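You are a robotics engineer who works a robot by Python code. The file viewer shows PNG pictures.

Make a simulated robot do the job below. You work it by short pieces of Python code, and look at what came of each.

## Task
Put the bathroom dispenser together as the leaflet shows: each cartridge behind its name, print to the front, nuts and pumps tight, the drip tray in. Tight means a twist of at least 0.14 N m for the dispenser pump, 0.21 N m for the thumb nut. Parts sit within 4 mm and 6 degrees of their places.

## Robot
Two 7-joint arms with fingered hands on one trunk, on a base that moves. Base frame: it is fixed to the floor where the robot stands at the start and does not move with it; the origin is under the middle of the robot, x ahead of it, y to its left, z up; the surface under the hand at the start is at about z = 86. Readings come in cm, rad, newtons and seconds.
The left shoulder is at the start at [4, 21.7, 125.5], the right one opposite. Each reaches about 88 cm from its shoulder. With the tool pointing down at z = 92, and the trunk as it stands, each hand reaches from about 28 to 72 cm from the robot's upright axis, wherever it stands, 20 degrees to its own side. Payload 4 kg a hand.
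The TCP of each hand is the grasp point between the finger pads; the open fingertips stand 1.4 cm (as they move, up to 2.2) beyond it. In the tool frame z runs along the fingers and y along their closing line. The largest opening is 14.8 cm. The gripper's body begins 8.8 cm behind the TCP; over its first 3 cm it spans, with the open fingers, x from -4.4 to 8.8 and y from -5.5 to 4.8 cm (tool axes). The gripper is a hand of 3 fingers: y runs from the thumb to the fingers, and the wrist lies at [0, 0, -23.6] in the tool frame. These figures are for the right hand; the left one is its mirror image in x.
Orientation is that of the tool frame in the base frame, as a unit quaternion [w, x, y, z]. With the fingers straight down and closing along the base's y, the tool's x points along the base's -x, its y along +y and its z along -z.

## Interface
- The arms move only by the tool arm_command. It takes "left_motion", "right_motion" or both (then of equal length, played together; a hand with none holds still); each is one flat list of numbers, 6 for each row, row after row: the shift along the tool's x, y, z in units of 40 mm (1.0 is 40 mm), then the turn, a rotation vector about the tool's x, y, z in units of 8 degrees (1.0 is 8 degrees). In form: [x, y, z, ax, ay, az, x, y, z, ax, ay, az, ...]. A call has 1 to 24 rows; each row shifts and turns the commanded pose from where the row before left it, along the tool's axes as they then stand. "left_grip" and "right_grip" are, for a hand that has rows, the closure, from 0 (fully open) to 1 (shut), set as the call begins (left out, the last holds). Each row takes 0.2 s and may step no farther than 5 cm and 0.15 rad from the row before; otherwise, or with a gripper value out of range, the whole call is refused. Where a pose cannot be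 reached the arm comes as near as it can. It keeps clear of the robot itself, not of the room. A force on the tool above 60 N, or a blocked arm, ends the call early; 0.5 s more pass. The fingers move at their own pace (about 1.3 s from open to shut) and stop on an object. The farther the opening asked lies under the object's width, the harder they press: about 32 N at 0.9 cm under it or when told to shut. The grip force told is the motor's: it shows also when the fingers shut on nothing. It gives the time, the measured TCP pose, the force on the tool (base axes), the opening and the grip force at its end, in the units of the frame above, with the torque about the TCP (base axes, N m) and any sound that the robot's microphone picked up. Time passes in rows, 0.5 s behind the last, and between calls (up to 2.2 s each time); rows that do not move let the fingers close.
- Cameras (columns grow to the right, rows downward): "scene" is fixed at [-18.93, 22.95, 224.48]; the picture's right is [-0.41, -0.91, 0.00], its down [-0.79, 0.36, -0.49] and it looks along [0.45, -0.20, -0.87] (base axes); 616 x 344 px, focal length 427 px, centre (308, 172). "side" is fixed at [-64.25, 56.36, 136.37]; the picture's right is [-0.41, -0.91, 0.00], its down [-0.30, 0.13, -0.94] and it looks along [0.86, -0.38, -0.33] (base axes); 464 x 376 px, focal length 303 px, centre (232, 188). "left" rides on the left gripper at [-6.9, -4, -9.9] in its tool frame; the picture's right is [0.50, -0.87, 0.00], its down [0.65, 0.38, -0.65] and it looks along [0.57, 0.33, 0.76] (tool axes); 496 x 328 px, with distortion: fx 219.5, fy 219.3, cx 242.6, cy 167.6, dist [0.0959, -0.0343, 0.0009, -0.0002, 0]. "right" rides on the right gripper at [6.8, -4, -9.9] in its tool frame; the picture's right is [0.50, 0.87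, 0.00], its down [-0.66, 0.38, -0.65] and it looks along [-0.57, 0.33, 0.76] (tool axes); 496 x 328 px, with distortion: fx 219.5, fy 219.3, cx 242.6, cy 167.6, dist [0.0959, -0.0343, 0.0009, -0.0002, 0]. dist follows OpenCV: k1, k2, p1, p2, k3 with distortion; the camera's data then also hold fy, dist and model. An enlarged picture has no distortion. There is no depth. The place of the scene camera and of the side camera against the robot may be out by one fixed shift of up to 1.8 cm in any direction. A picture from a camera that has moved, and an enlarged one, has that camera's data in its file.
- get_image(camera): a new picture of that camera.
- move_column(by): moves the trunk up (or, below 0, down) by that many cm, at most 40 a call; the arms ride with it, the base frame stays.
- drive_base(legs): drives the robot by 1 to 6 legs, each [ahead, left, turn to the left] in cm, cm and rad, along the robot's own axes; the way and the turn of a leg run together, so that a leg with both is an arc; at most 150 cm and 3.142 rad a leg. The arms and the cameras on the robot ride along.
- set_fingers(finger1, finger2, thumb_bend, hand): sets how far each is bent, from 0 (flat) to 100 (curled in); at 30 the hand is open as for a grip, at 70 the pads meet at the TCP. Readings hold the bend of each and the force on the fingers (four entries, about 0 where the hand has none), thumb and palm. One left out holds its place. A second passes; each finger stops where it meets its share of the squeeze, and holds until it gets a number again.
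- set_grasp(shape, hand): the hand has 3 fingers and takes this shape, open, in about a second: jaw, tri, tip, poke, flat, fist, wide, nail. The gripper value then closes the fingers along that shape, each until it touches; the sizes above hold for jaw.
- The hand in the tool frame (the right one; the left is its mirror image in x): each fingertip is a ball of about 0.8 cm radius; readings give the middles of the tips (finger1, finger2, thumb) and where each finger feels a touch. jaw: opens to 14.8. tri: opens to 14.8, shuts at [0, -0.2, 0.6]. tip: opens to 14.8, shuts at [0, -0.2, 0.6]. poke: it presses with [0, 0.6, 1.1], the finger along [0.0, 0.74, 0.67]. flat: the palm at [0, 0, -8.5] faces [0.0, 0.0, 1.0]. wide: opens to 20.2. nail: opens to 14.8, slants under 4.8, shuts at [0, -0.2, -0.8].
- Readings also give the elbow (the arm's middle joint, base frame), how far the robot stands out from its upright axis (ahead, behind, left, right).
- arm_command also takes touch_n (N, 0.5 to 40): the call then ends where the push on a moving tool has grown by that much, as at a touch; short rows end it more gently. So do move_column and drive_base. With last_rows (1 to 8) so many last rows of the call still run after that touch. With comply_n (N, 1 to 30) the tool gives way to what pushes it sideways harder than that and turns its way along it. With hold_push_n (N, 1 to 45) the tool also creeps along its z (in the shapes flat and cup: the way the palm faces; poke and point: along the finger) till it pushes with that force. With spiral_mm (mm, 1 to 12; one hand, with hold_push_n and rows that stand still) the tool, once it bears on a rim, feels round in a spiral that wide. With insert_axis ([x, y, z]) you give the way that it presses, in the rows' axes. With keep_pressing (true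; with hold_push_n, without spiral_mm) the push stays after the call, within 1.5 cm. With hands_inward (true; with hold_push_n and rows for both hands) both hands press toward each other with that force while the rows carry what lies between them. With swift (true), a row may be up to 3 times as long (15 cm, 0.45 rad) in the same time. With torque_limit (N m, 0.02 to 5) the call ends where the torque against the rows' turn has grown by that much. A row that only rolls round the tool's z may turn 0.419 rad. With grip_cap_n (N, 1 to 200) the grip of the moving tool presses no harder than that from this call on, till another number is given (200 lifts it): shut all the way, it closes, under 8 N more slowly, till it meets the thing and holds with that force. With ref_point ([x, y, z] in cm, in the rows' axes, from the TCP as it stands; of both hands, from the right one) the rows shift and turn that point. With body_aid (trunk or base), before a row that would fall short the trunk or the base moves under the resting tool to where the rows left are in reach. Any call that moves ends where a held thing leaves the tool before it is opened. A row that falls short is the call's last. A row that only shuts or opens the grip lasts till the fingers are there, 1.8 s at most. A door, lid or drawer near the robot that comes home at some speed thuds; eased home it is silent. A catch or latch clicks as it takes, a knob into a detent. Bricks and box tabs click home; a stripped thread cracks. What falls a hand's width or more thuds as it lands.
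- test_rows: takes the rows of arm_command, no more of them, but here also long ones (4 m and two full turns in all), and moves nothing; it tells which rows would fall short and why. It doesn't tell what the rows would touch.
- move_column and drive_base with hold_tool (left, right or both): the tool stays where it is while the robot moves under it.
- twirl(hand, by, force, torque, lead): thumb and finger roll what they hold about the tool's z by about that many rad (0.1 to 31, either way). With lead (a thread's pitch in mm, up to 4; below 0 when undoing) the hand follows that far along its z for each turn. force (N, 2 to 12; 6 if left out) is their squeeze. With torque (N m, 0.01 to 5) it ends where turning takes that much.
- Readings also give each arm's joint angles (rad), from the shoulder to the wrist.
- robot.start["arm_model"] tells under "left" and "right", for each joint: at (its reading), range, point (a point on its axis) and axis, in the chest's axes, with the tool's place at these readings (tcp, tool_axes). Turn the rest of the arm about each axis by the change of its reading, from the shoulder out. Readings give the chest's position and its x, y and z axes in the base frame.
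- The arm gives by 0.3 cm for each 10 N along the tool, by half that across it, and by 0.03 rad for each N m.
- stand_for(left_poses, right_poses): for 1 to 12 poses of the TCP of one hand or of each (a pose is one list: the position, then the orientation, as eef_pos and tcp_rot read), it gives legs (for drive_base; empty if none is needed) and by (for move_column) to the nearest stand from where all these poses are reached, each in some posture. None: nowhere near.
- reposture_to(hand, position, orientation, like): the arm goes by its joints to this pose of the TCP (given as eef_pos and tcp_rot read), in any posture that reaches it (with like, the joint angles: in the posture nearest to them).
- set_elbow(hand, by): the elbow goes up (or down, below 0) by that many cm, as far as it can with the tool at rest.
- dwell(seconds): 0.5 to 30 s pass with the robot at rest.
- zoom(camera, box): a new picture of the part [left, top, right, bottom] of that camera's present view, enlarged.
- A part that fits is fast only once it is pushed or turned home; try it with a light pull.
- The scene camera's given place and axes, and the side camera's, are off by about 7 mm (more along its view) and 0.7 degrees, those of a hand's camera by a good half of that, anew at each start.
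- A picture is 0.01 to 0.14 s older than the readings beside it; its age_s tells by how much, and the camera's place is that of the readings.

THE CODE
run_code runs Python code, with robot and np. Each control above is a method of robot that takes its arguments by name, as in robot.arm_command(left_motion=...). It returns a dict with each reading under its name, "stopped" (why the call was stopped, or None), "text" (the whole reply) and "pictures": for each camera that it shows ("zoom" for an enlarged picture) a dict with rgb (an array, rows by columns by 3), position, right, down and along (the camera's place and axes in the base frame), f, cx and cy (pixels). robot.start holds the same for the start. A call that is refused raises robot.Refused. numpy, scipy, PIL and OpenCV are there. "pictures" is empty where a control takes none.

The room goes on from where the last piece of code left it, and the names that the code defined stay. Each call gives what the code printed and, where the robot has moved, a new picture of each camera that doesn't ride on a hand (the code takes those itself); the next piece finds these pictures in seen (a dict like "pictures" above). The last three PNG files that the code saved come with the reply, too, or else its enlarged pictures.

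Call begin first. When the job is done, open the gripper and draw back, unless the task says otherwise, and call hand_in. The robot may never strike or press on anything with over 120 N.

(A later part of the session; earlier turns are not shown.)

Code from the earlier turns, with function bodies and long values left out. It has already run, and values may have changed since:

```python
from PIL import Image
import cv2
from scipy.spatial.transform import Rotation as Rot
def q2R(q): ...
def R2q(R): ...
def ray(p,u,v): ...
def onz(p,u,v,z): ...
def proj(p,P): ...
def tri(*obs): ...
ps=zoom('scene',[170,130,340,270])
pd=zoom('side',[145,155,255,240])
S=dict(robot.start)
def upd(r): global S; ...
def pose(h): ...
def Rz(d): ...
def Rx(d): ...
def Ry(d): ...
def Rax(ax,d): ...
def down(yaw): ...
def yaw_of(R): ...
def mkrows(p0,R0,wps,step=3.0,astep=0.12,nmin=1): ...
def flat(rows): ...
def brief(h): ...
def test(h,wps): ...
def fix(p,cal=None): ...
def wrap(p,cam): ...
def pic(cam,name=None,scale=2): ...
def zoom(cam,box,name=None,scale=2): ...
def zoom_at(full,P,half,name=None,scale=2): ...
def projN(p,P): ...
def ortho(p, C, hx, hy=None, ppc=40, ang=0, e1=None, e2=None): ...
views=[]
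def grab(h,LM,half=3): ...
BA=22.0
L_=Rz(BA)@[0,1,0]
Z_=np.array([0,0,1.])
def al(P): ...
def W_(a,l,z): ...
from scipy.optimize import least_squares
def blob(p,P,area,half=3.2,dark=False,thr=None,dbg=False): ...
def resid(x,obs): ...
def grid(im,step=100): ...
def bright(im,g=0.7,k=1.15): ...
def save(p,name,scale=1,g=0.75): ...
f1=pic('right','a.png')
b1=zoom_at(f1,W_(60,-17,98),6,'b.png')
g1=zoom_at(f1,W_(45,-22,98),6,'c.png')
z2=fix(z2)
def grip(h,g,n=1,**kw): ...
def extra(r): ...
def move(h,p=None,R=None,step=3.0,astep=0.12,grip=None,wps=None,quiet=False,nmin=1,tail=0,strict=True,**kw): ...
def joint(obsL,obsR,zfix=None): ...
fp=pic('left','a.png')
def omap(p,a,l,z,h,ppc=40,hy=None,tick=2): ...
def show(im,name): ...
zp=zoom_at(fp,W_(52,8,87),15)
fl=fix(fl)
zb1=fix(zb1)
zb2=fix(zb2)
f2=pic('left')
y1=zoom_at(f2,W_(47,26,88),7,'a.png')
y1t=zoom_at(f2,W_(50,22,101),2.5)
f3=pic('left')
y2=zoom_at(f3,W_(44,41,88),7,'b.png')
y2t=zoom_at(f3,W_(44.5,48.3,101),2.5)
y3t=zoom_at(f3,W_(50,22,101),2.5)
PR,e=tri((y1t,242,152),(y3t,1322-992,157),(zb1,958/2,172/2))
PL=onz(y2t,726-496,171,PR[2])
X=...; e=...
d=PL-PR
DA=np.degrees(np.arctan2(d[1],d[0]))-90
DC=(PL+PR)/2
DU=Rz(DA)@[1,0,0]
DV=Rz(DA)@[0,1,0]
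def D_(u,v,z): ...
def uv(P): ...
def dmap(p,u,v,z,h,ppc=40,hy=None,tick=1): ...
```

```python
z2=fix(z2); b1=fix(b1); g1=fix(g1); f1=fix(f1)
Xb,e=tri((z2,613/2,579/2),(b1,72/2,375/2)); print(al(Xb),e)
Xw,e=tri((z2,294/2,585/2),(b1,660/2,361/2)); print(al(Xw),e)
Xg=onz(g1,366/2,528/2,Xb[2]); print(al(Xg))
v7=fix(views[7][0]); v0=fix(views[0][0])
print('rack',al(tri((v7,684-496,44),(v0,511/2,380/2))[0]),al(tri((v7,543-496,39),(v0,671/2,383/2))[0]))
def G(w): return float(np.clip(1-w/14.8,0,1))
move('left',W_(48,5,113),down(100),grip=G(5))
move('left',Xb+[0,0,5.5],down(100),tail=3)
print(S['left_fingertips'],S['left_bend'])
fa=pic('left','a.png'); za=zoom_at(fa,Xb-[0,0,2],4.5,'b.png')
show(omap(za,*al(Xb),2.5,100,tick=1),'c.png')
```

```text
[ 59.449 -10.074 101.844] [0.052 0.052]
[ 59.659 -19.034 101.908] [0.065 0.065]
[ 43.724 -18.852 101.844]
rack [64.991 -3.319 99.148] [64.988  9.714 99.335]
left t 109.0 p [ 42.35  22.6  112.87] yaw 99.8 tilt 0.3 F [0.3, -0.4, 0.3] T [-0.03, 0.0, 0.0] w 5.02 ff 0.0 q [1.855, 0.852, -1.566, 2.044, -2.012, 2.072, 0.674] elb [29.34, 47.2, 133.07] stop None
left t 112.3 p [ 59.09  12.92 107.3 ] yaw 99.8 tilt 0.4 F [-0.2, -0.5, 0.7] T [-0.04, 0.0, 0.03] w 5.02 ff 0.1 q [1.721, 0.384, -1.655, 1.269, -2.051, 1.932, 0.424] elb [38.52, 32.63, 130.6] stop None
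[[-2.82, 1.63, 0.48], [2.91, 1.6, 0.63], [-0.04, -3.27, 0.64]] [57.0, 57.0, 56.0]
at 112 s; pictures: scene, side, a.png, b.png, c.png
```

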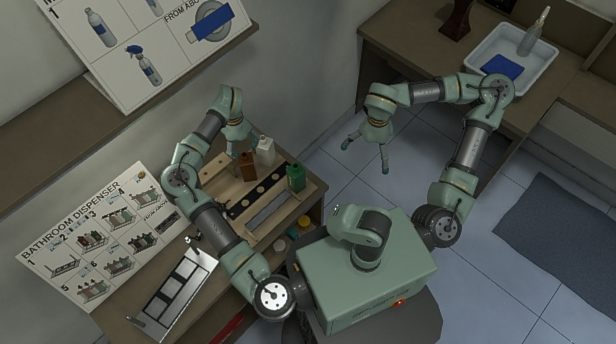

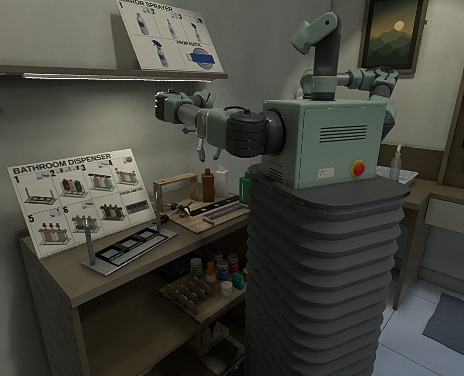

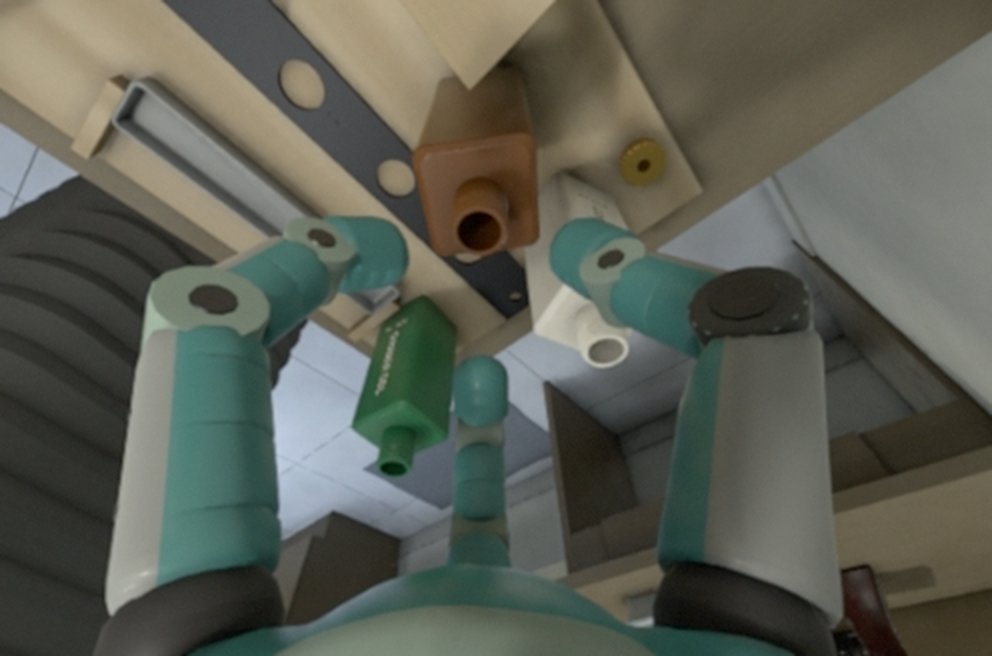

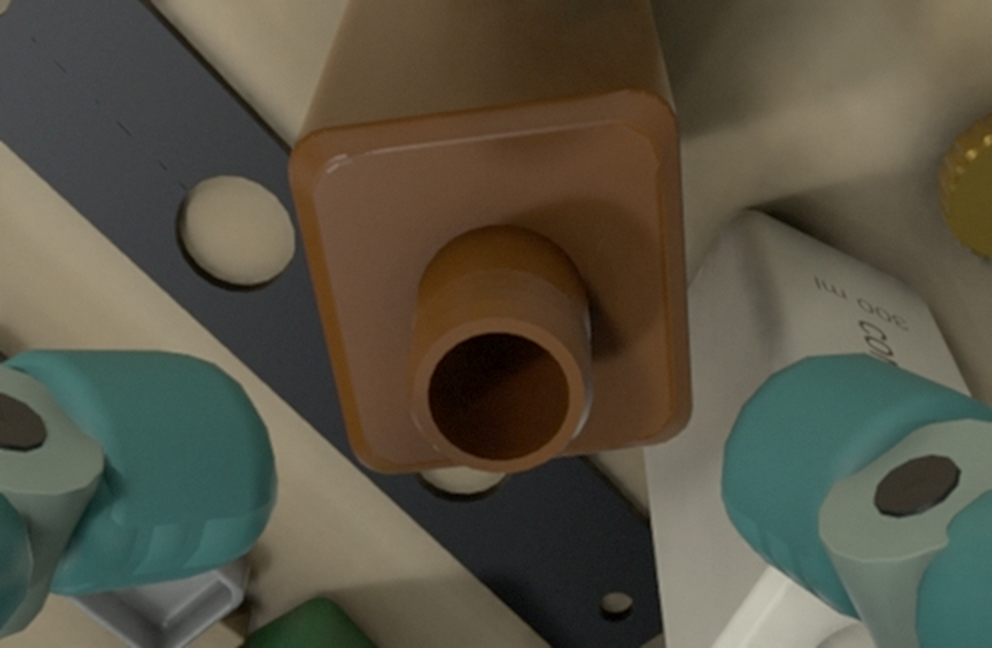

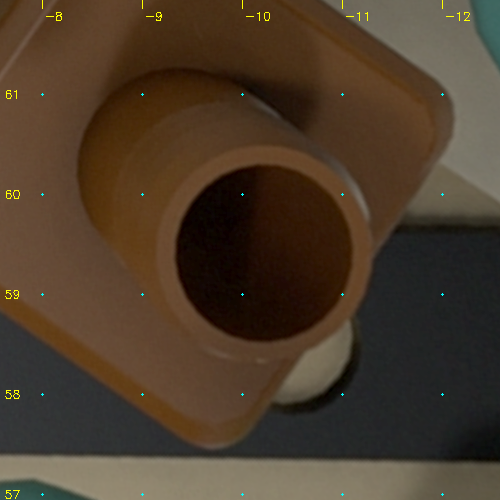

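```python
def fine(h,p,R,tol=0.08,atol=0.3,n=4,verbose=True,**kw):
    p=np.array(p,float)
    for i in range(n):
        p0,R0=pose(h); e=np.linalg.norm(p-p0); ea=np.degrees(Rot.from_matrix(R0.T@R).magnitude())
        if e<tol and ea<atol: break
        r=move(h,p,R,step=1.0,astep=0.05,quiet=True,tail=1,**kw)
        if r['stopped']: break
    p0,R0=pose(h)
    if verbose: print('fine',i,'err',p0-p,'ang %.2f'%np.degrees(Rot.from_matrix(R0.T@R).magnitude()),'F',S[h+'_force'])
def hand(h): print(h,'w',S[h+'_grip_width'],'ff',S[h+'_finger_force'],'tips',S[h+'_fingertips'],'forces',S[h+'_finger forces'],'F',S[h+'_force'],'T',S[h+'_ft_torque'])
def wait(s=1.0):
    r=upd(robot.dwell(seconds=s)); 
    if extra(r): print('   !',extra(r))
    return r
Xb=W_(59.45,-10.13,101.9)
fine('left',Xb+[0,0,3],down(100))
move('left',Xb+[0,0,-0.8],down(100),step=1.0,touch_n=6)
fine('left',Xb+[0,0,-0.8],down(100))
wait(); hand('left')
r=grip('left',1.0,n=2,grip_cap_n=18); print(extra(r)); hand('left'); brief('left')
fa=pic('left','a.png')
```

```text
fine 3 err [-0.006  0.072  0.04 ] ang 0.32 F [0.0, 0.8, -0.3]
   ! ["stopped in row 4 (left hand): the force on the tool changed by as much as was asked; the commanded pose now lies on the row's line, as far along as the tool got"]
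left t 118.2 p [ 58.8   12.89 101.63] yaw 99.8 tilt 0.8 F [-0.6, 0.1, 2.4] T [-0.04, -0.09, 0.01] w 5.08 ff 0.0 q [1.616, 0.401, -1.653, 1.325, -2.101, 1.822, 0.52] elb [38.85, 33.09, 126.78] stop stopped in row 4 (left hand): the force on the tool changed by as much as was asked; the commanded pose now lies on the row's line, as far along as the tool got
fine 3 err [ 0.034 -0.058  0.12 ] ang 0.26 F [0.1, -0.9, 13.6]
left w 5.2 ff 0.1 tips [[-2.82, 1.63, 0.48], [2.91, 1.6, 0.63], [0.02, -3.33, 0.59]] forces [0.0, 0.0, 0.0, 0.0, 27.6, 0.0] F [-0.1, -0.7, 13.7] T [0.15, -0.79, -0.05]
[]
left w 2.8 ff 18.0 tips [[-0.37, -0.39, 0.3], [0.4, 0.11, 0.51], [0.01, -3.59, 0.53]] forces [0.0, 0.0, 0.0, 0.0, 20.8, 0.1] F [-0.5, -0.3, 2.4] T [0.05, -0.06, 0.02]
left t 124.8 p [ 58.81  12.87 100.59] yaw 100.2 tilt 1.5 F [-0.5, -0.3, 2.4] T [0.05, -0.06, 0.02] w 2.8 ff 18.0 q [1.597, 0.384, -1.66, 1.269, -2.079, 1.827, 0.482] elb [38.68, 32.48, 126.07] stop None
at 125 s; pictures: scene, side, a.png
```

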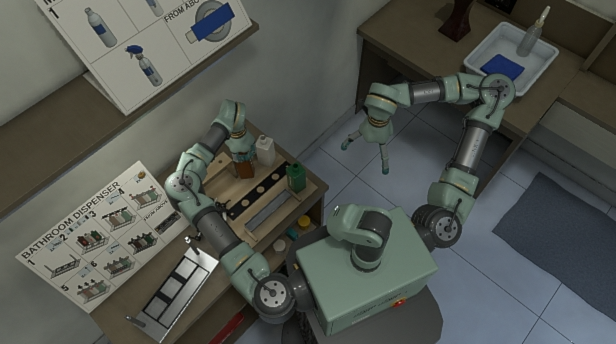

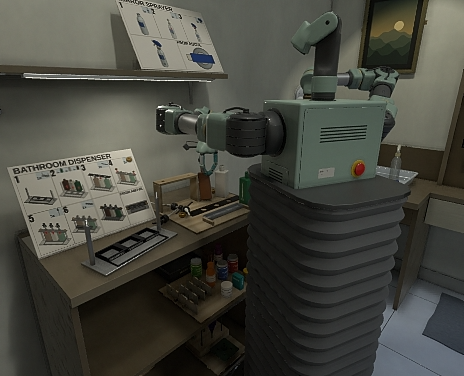

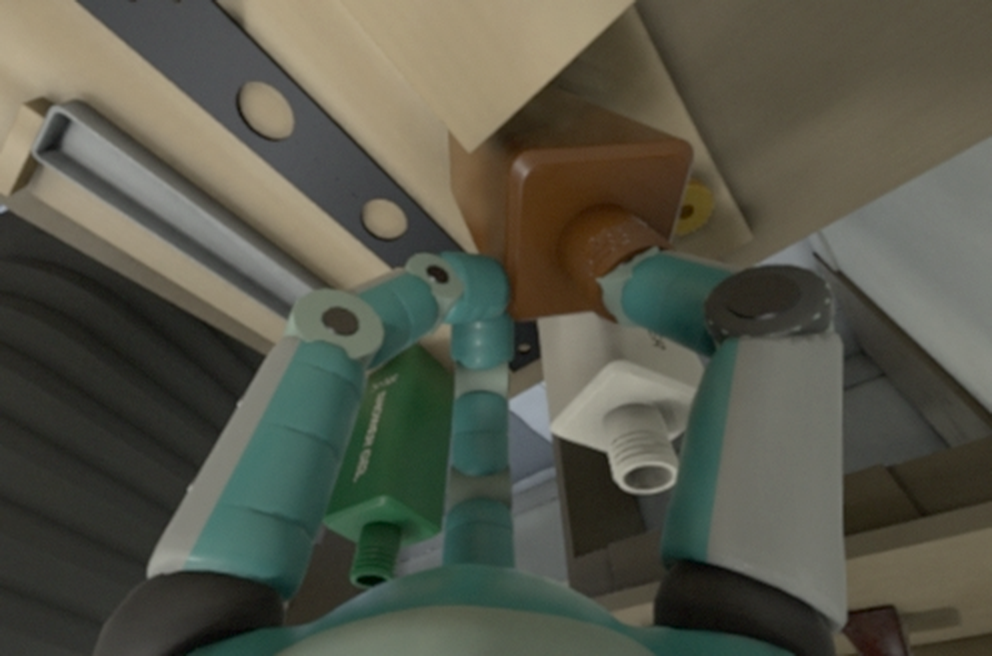

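```python
zoom('side',[180,140,240,210],'a.png')
zoom('scene',[215,125,285,190],'b.png')
zoom('left',[215,30,385,200],'c.png')
```

```text
at 125 s; pictures: a.png, b.png, c.png
```

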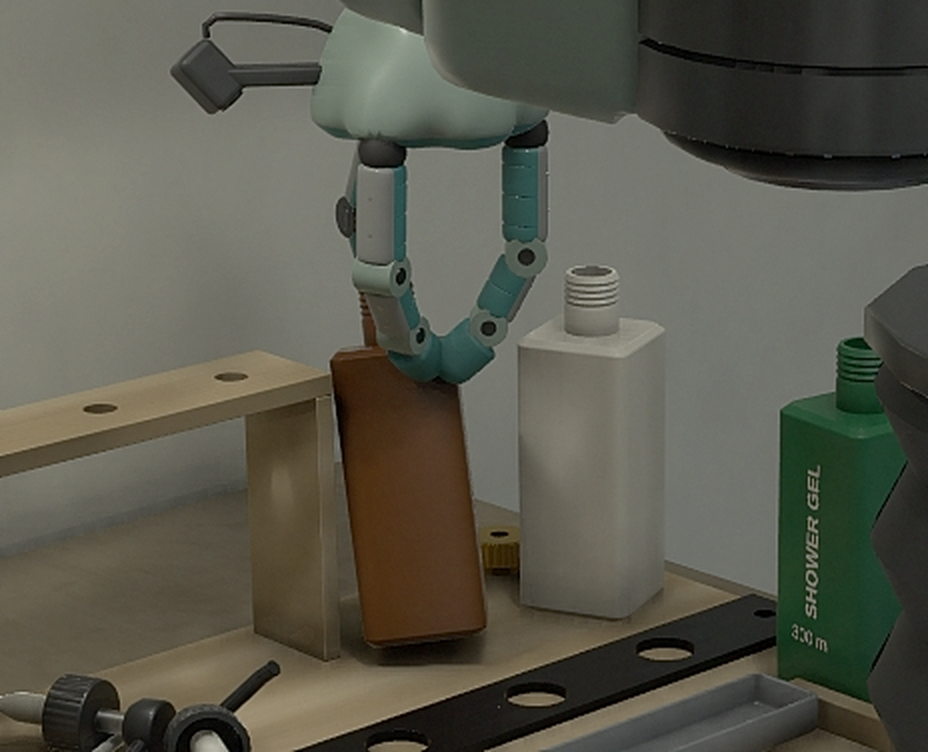

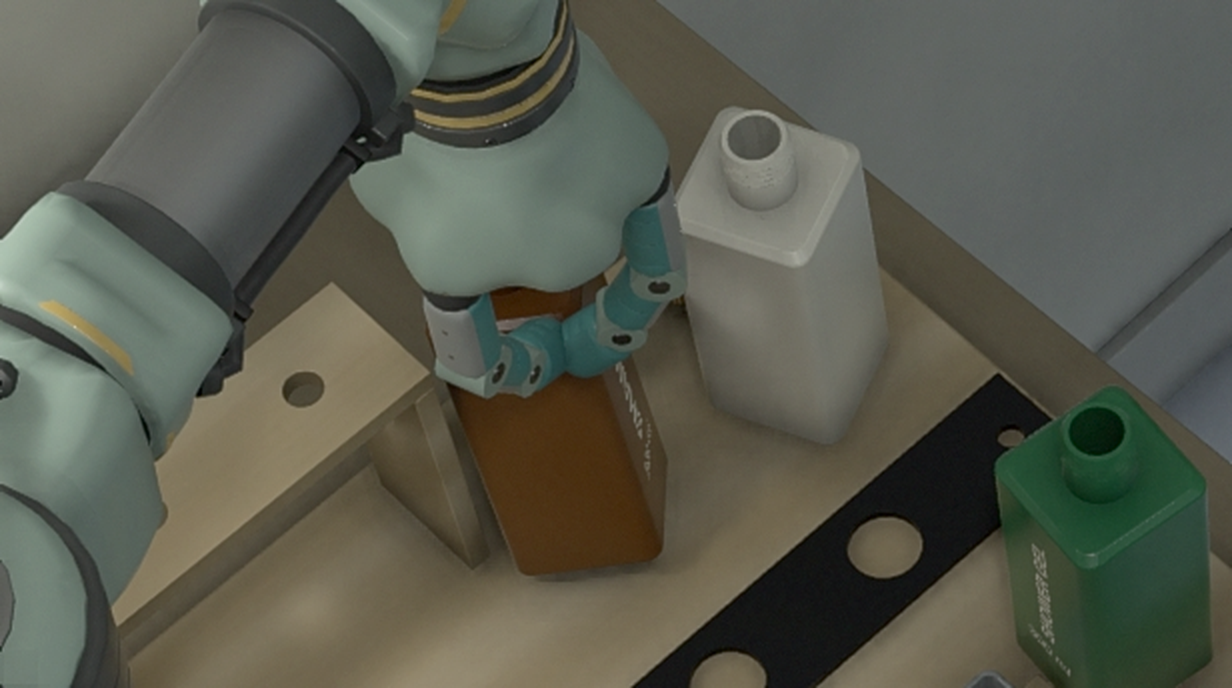

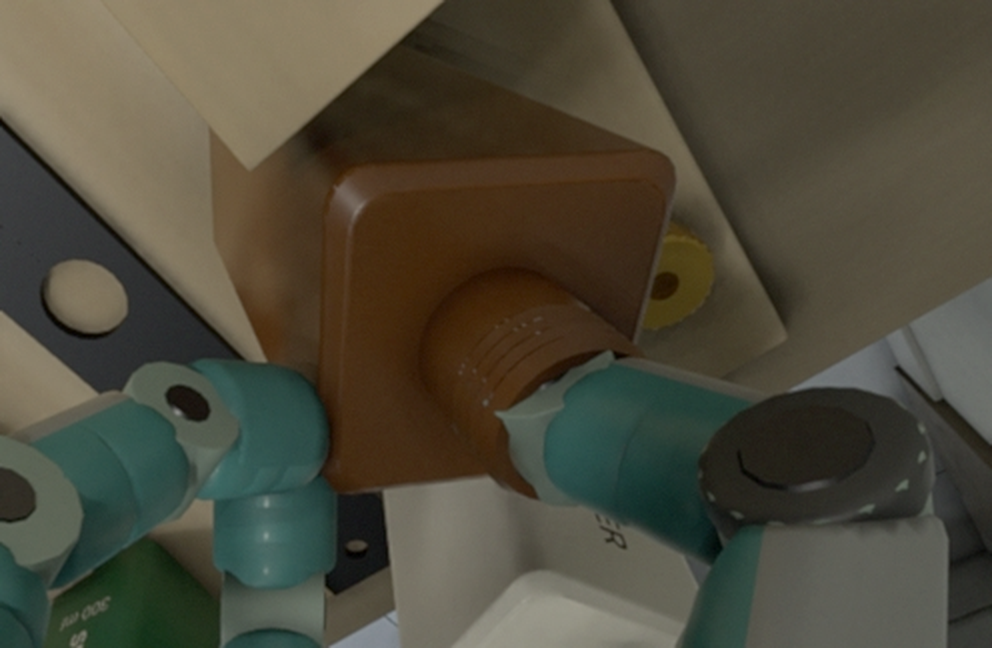

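```python
pd2=zoom('side',[145,155,255,240]); ps2=zoom('scene',[170,130,340,270])
save(np.hstack([pd['rgb'][30:230,200:400],pd2['rgb'][30:230,200:400]]),'a.png',3)
save(np.hstack([ps['rgb'][30:160,240:370],ps2['rgb'][30:160,240:370]]),'b.png',4)
za2=zoom('left',[215,30,385,200])
for n,(u,v) in dict(c1=(335,178),c2=(672,160),c3=(325,488),neckbase=(512,352)).items():
    print(n,[al(onz(za2,u/2,v/2,z)) for z in(99,100)])
print(al(pose('left')[0]), [al(pose('left')[0]+pose('left')[1]@np.array(t)) for t in S['left_fingertips']])
print(S['text'])
```

```text
c1 [array([63.005, -7.495, 99.   ]), array([ 63.215,  -7.202, 100.   ])]
c2 [array([ 66.546, -10.28 ,  99.   ]), array([ 66.458,  -9.754, 100.   ])]
c3 [array([ 59.397, -11.621,  99.   ]), array([ 59.909, -10.982, 100.   ])]
neckbase [array([ 63.387, -11.409,  99.   ]), array([ 63.564, -10.788, 100.   ])]
[ 59.349 -10.098 100.59 ] [array([ 59.798,  -9.815, 100.279]), array([ 59.146, -10.466, 100.084]), array([ 62.846, -10.839,  99.967])]
time: 124.8
left_eef_pos: [58.81, 12.87, 100.59]
left_tcp_rot: [0.011, 0.767, -0.641, -0.007]
left_force: [-0.5, -0.3, 2.4]
left_mean force: [0.12, -0.25, 7.54]
left_ft_torque: [0.05, -0.06, 0.02]
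left_grip_width: 2.8
left_finger_force: 18.0
left_shape: jaw
left_bend: [73.0, 72.0, 54.0]
left_finger forces: [0.0, 0.0, 0.0, 0.0, 20.8, 0.1]
left_fingertips: [[-0.37, -0.39, 0.3], [0.4, 0.11, 0.51], [0.01, -3.59, 0.53]]
left_touch: [-, -, [-0.02, -3.14, 0.4]]
left_joint angles: [1.597, 0.384, -1.66, 1.269, -2.079, 1.827, 0.482]
left_elbow: [38.68, 32.48, 126.07]
right_eef_pos: [35.86, -22.14, 115.68]
right_tcp_rot: [-0.001, 0.966, -0.258, 0.0]
right_force: [0.7, -0.5, 1.0]
right_mean force: [0.16, -0.08, -0.16]
right_ft_torque: [0.01, 0.0, 0.02]
right_grip_width: 14.69
right_finger_force: 0.1
right_shape: jaw
right_bend: [30.0, 30.0, 31.0]
right_finger forces: [0.1, 0.0, 0.0, 0.0, 0.0, 0.1]
right_fingertips: [[7.06, 4.08, 0.62], [-7.09, 4.07, 0.63], [-0.03, -8.11, 0.58]]
right_joint angles: [2.154, 0.887, -1.778, 2.239, -1.733, 1.873, -0.337]
right_elbow: [25.39, -47.87, 138.93]
left joints allow a turn about the tool's z of: [3.491, -2.793]
trunk travel left (down, up): [-42.5, 8.1]
robot x, y, heading: [-0.33, 0.07, 0.002]
stands out: [66.5, 27.6, 39.6, 55.1]
chest position: [0.57, -0.07, 125.49]
chest axes: [[1.0, 0.0, -0.0041], [0.0, 1.0, 0.0007], [0.0041, -0.0007, 1.0]]
at 125 s; pictures: a.png, b.png
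```

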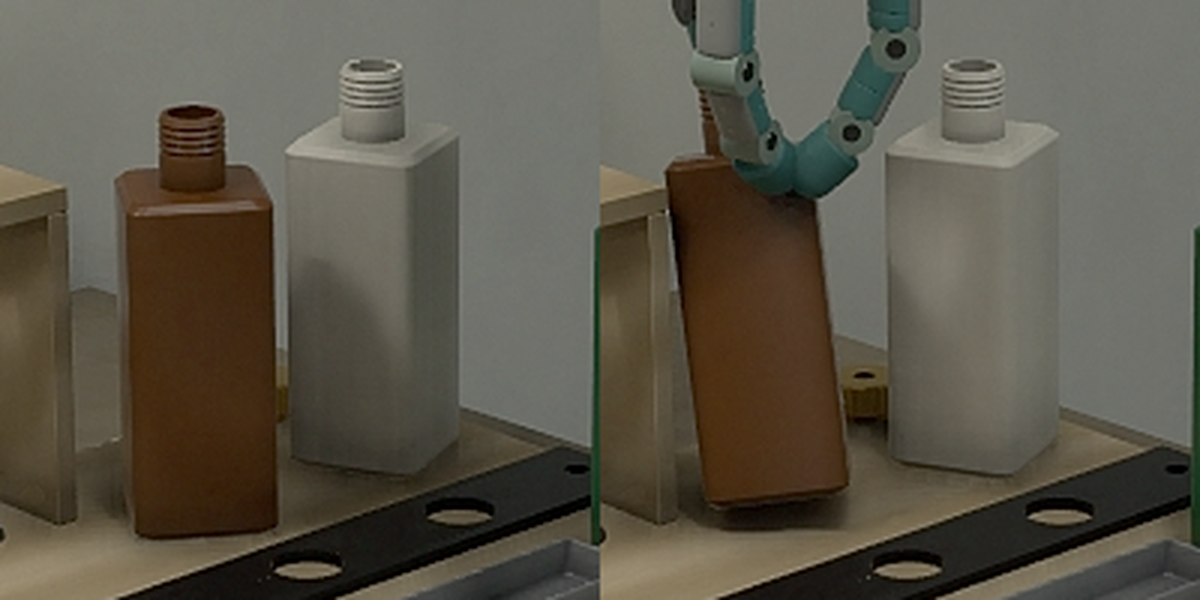

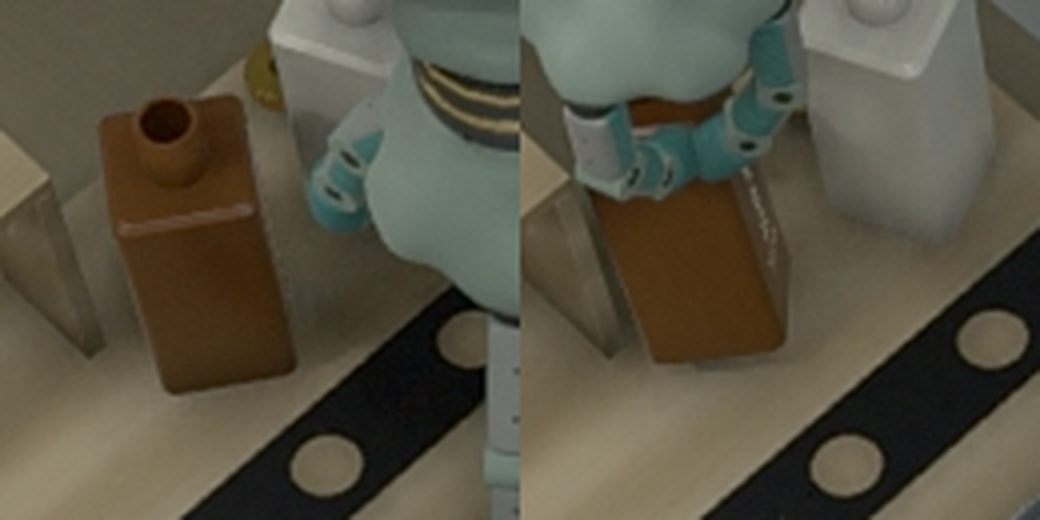

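```python
p0,R0=pose('left')
r=move('left',p0+[0,0,0.7],down(100),grip=G(5),nmin=3,tail=5,strict=False)
hand('left')
zoom('side',[180,140,240,210],'a.png')
zoom('left',[185,30,385,220],'c.png')
```

```text
left t 126.5 p [ 58.86  13.   101.  ] yaw 99.6 tilt 0.4 F [-0.3, 0.7, 0.0] T [-0.04, 0.04, 0.01] w 6.22 ff 0.1 q [1.613, 0.393, -1.663, 1.304, -2.093, 1.826, 0.501] elb [39.07, 32.83, 126.41] stop None
left w 6.22 ff 0.1 tips [[-2.74, 1.6, 0.53], [2.88, 1.61, 0.44], [-0.04, -4.5, 0.57]] forces [0.1, 0.1, 0.1, 0.0, 0.3, 0.0] F [-0.3, 0.7, 0.0] T [-0.04, 0.04, 0.01]
at 127 s; pictures: scene, side, a.png, c.png
```

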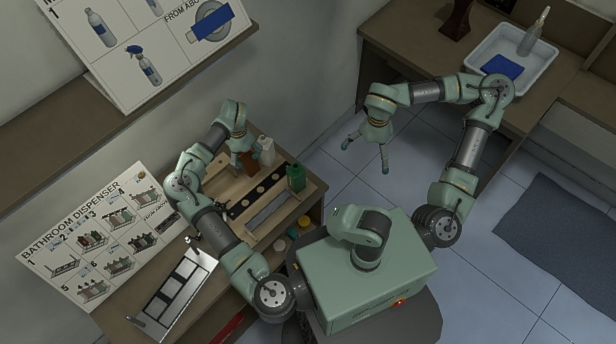

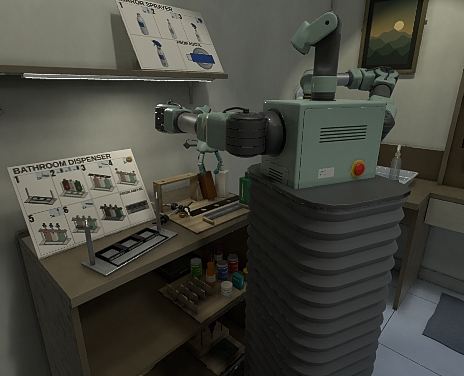

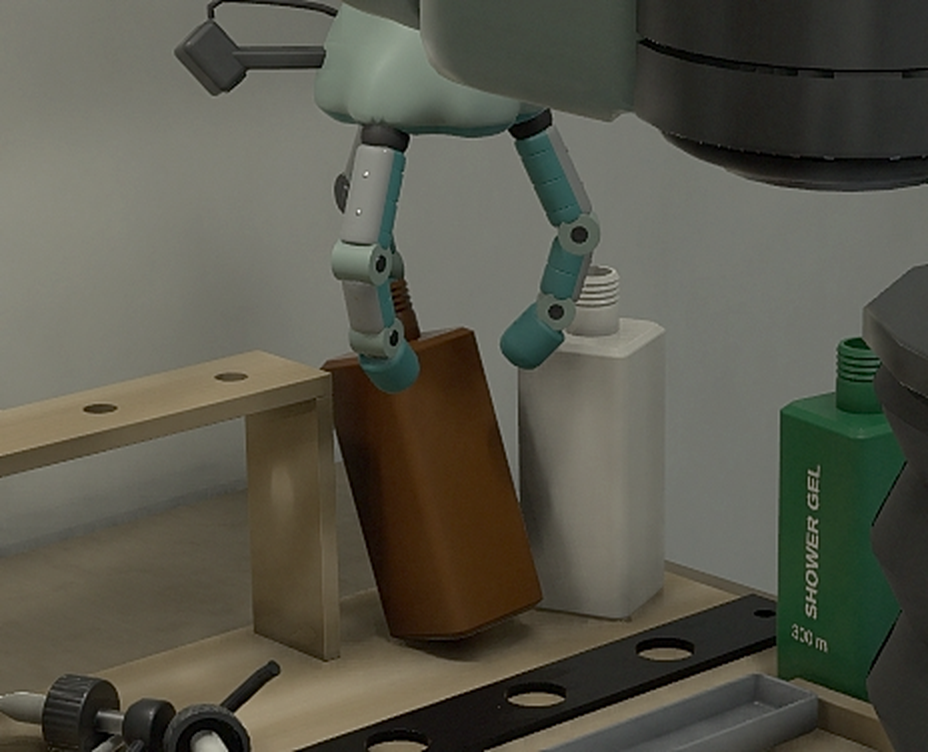

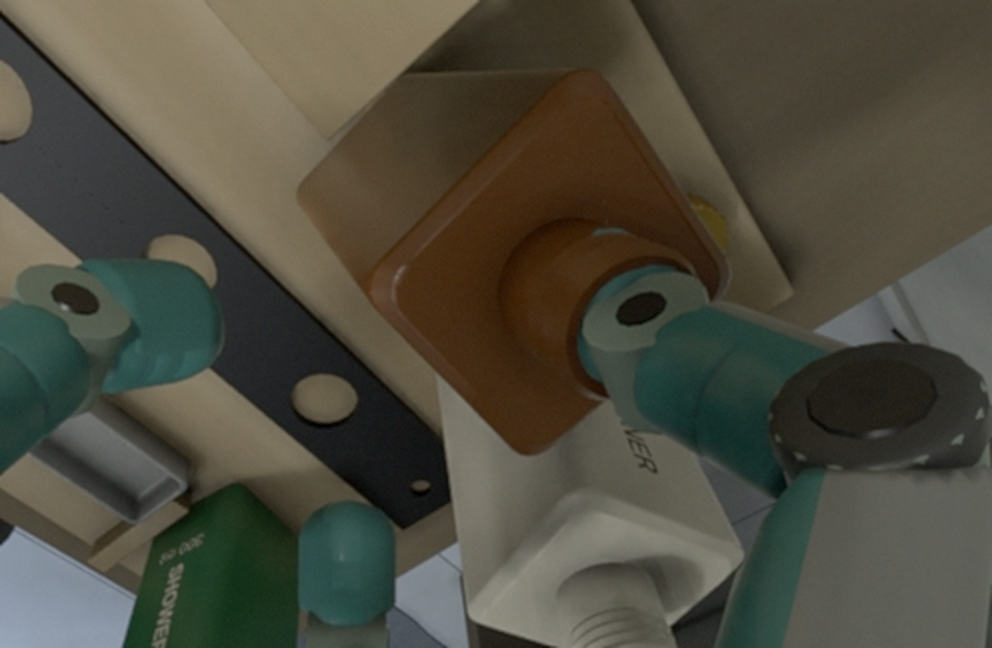

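```python
zc=zoom('left',[185,30,385,220])
def fitpose(obs,x0,prior=None):
    # obs: (pic, model point, u, v); x=(pos, rotvec)
    def res(x):
        R=Rot.from_rotvec(x[3:]).as_matrix(); o=[]
        for p,m,u,v in obs:
            X=x[:3]+R@np.array(m); o+=list((proj(p,X)-[u,v])/p['f']*((X-p['position'])@p['along']))
        if prior: o+=list(prior(x[:3],R))
        return np.array(o)
    s=least_squares(res,x0); return s.x[:3],Rot.from_rotvec(s.x[3:]).as_matrix(),s.fun
c=2.42
best=None
for sg in (1,-1):
    cs=[(c,c*sg),(-c,c*sg),(-c,-c*sg),(c,-c*sg)]
    ob=[(zc,(*cs[0],12.2),370/2,287/2),(zc,(*cs[1],12.2),585/2,70/2),(zc,(*cs[2],12.2),729/2,280/2),(zc,(*cs[3],12.2),528/2,454/2),(zc,(*cs[0],0.2),298/2,190/2)]
    for y0 in (0,90,180,270):
        r_=fitpose(ob,np.r_[W_(60,-11,87),np.radians([0,0,y0])])
        if best is None or (r_[2]**2).sum()<(best[2]**2).sum(): best=r_
pb,Rb,e=best; print(al(pb),al(Rb[:,2]),np.degrees(np.arccos(Rb[2,2])),e)
print('neck top',al(pb+Rb[:,2]*15.1)); print([al(pb+Rb@[x,y,0]) for x,y in cs])
print([al(pose('left')[0]+pose('left')[1]@np.array(t)) for t in S['left_fingertips']])
zoom('scene',[215,125,285,190],'b.png')
```

```text
[ 59.955 -11.899  87.296] [0.278 0.051 0.959] 16.422237604848522 [-0.032 -0.006  0.015 -0.003 -0.029  0.014  0.044 -0.003  0.002 -0.002]
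neck top [ 64.155 -11.136 101.78 ]
[array([57.61 , -9.468, 87.848]), array([62.259, -9.497, 86.502]), array([ 62.299, -14.331,  86.745]), array([ 57.65 , -14.302,  88.091])]
[array([ 58.472,  -6.972, 100.491]), array([ 57.252, -12.459, 100.541]), array([ 63.847, -10.922, 100.427])]
at 130 s; pictures: b.png
```

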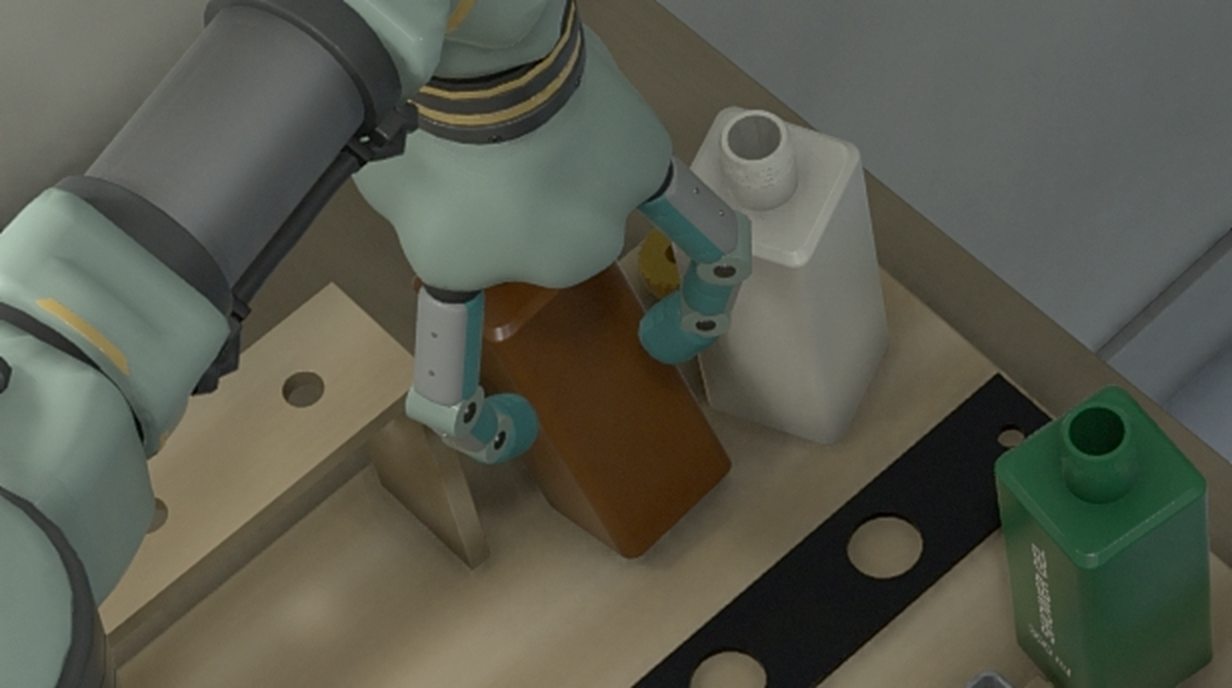

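```python
wait(0.5); hand('left')
p0,R0=pose('left')
piv=W_(62.28,-11.9,86.85)
ax=np.cross(Rb[:,2],Z_); ang=np.degrees(np.arccos(Rb[2,2]))
wps=[]
for k in range(1,9):
    Q=Rax(ax,ang*k/8); wps.append((piv+Q@(p0-piv)+[0,0,0.3*k/8],Q@R0))
r=move('left',wps=wps,touch_n=5,tail=2)
hand('left')
zoom('side',[180,140,240,210],'a.png')
zoom('left',[185,30,385,220],'c.png')
```

```text
left w 6.22 ff 0.1 tips [[-2.74, 1.6, 0.53], [2.88, 1.61, 0.44], [-0.04, -4.5, 0.57]] forces [0.0, 0.0, 0.0, 0.1, 0.3, 0.0] F [0.5, 0.5, 0.1] T [0.02, 0.03, 0.0]
left t 134.6 p [ 55.51  10.64 100.25] yaw 99.8 tilt 16.2 F [0.5, -0.4, 0.2] T [0.02, 0.01, 0.0] w 6.26 ff 0.0 q [1.634, 0.387, -1.74, 1.682, -2.375, 1.819, 0.916] elb [38.86, 32.81, 127.25] stop None
left w 6.26 ff 0.0 tips [[-2.74, 1.6, 0.53], [2.88, 1.61, 0.44], [-0.04, -4.5, 0.57]] forces [0.0, 0.0, 0.0, 0.0, 0.2, 0.0] F [0.5, -0.4, 0.2] T [0.02, 0.01, 0.0]
at 135 s; pictures: scene, side, a.png, c.png
```

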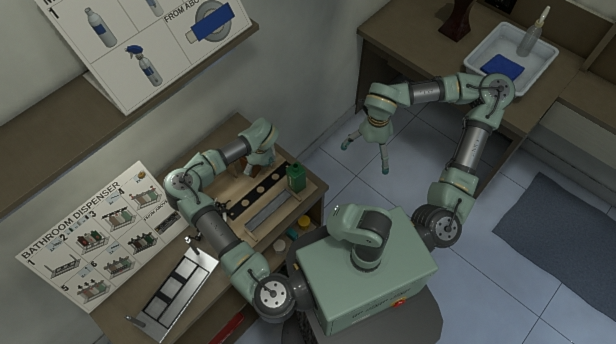

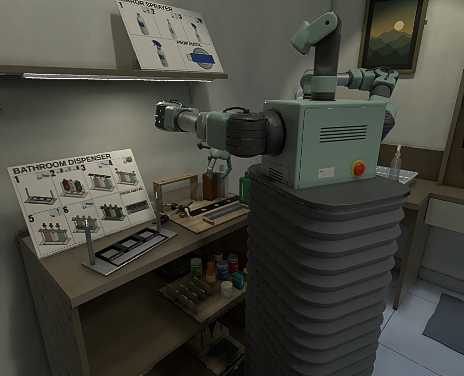

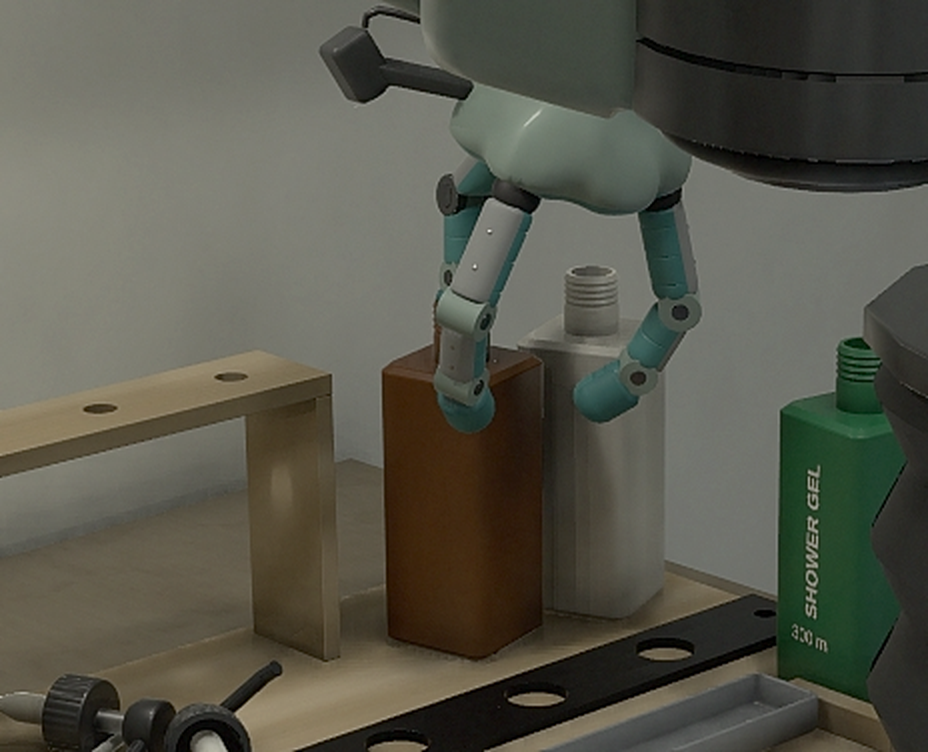

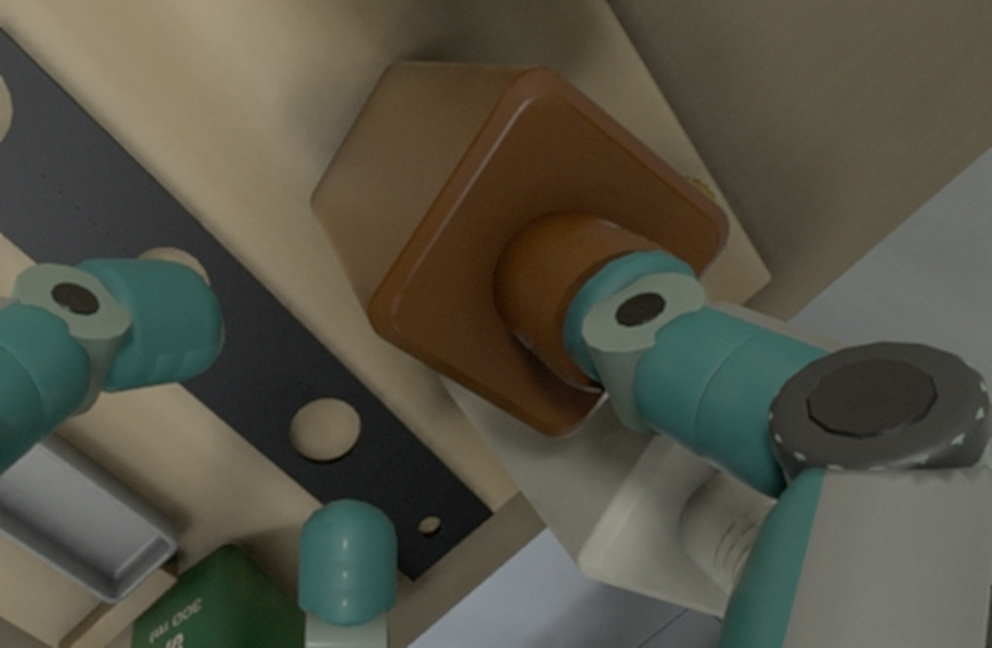

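```python
p0,R0=pose('left')
r=move('left',p0+[0,0,1.6],R0,step=0.2,tail=2)
hand('left')
zoom('side',[180,140,240,210],'a.png')
zoom('left',[185,30,385,220],'c.png')
```

```text
left t 139.2 p [ 55.55  10.83 101.61] yaw 99.6 tilt 16.2 F [0.5, 0.1, -0.1] T [0.03, 0.02, 0.0] w 6.26 ff 0.0 q [1.663, 0.393, -1.733, 1.689, -2.356, 1.838, 0.902] elb [38.77, 32.95, 128.05] stop None
left w 6.26 ff 0.0 tips [[-2.74, 1.6, 0.53], [2.88, 1.61, 0.44], [-0.04, -4.5, 0.57]] forces [0.0, 0.0, 0.0, 0.1, 0.1, 0.1] F [0.5, 0.1, -0.1] T [0.03, 0.02, 0.0]
at 140 s; pictures: scene, side, a.png, c.png
```

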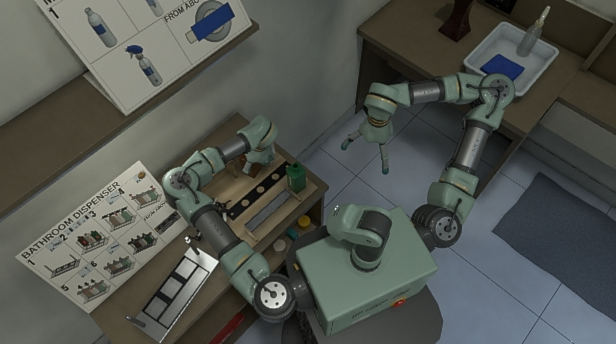

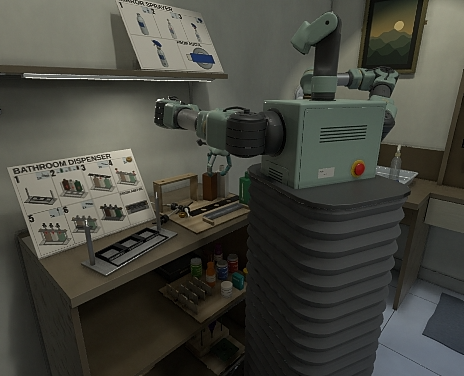

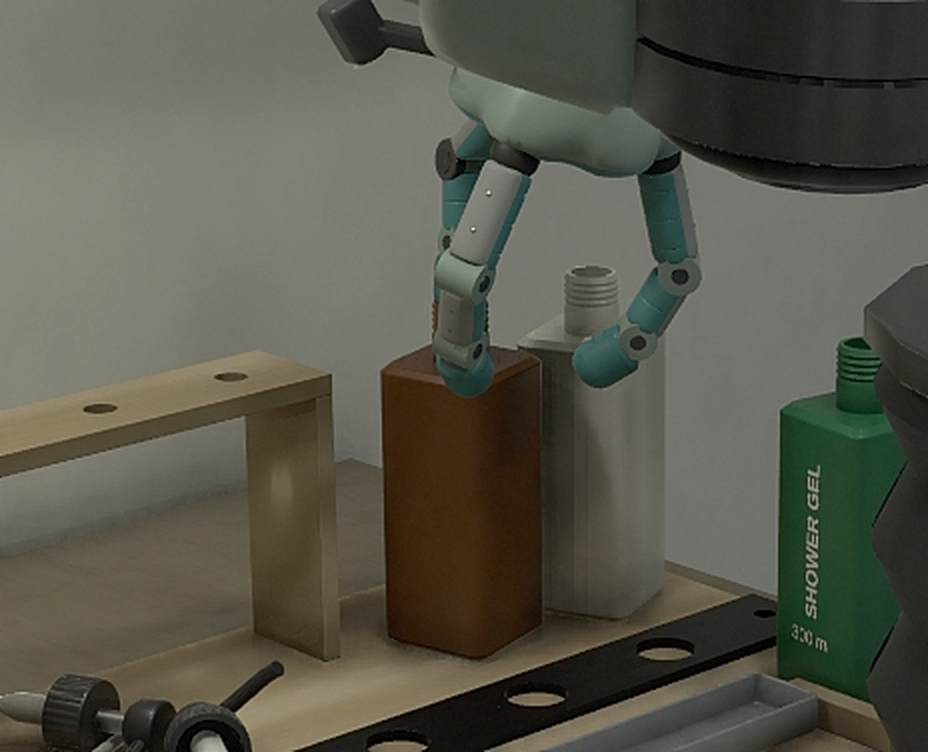

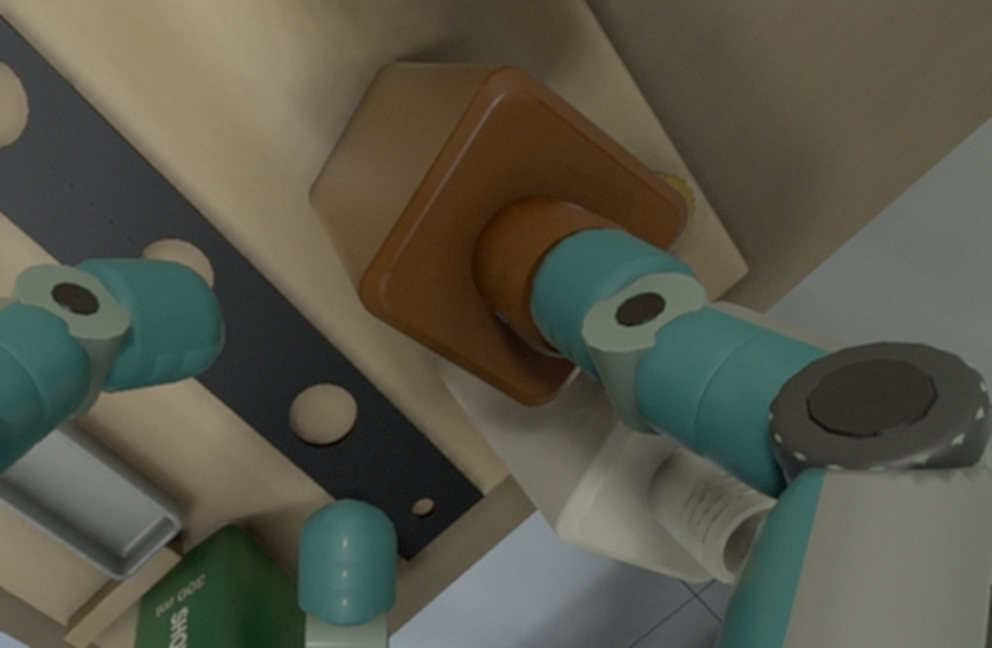

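```python
p0,R0=pose('left')
r=move('left',p0+[0,0,1.5],R0,step=0.25)
r=move('left',p0+[0,0,4.5],R0,step=1)
move('left',W_(59.5,-11.9,107.5),down(100),tail=3)
hand('left')
fa=pic('left','a.png'); za=zoom_at(fa,W_(59.8,-11.9,100),4.5)
show(np.hstack([omap(za,59.8,-11.9,101.95,4,60,tick=1),omap(za,59.8,-11.9,99.1,4,60,tick=1)]),'c.png')
zoom('side',[180,140,240,210],'b.png')
```

```text
left t 143.3 p [ 55.47  10.55 103.04] yaw 99.6 tilt 16.1 F [-0.6, -0.2, -0.4] T [-0.02, 0.03, -0.01] w 5.13 ff 0.0 q [1.689, 0.393, -1.726, 1.689, -2.337, 1.855, 0.887] elb [38.64, 32.95, 129.22] stop None
left t 144.7 p [ 55.5   11.03 106.22] yaw 100.0 tilt 16.6 F [-0.3, 0.4, 0.2] T [-0.03, 0.04, 0.0] w 5.14 ff 0.0 q [1.751, 0.393, -1.719, 1.682, -2.302, 1.897, 0.853] elb [38.43, 33.14, 131.23] stop None
left t 146.3 p [ 59.71  11.28 107.64] yaw 99.8 tilt 0.3 F [0.1, 0.0, 0.1] T [0.0, -0.03, -0.01] w 5.14 ff 0.1 q [1.728, 0.339, -1.669, 1.223, -2.037, 1.913, 0.433] elb [38.91, 31.07, 130.63] stop None
left w 5.14 ff 0.1 tips [[-2.74, 1.6, 0.53], [2.88, 1.61, 0.44], [0.04, -3.31, 0.66]] forces [0.0, 0.0, 0.0, 0.0, 0.0, 0.0] F [0.1, 0.0, 0.1] T [0.0, -0.03, -0.01]
at 146 s; pictures: scene, side, a.png, c.png, b.png
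```

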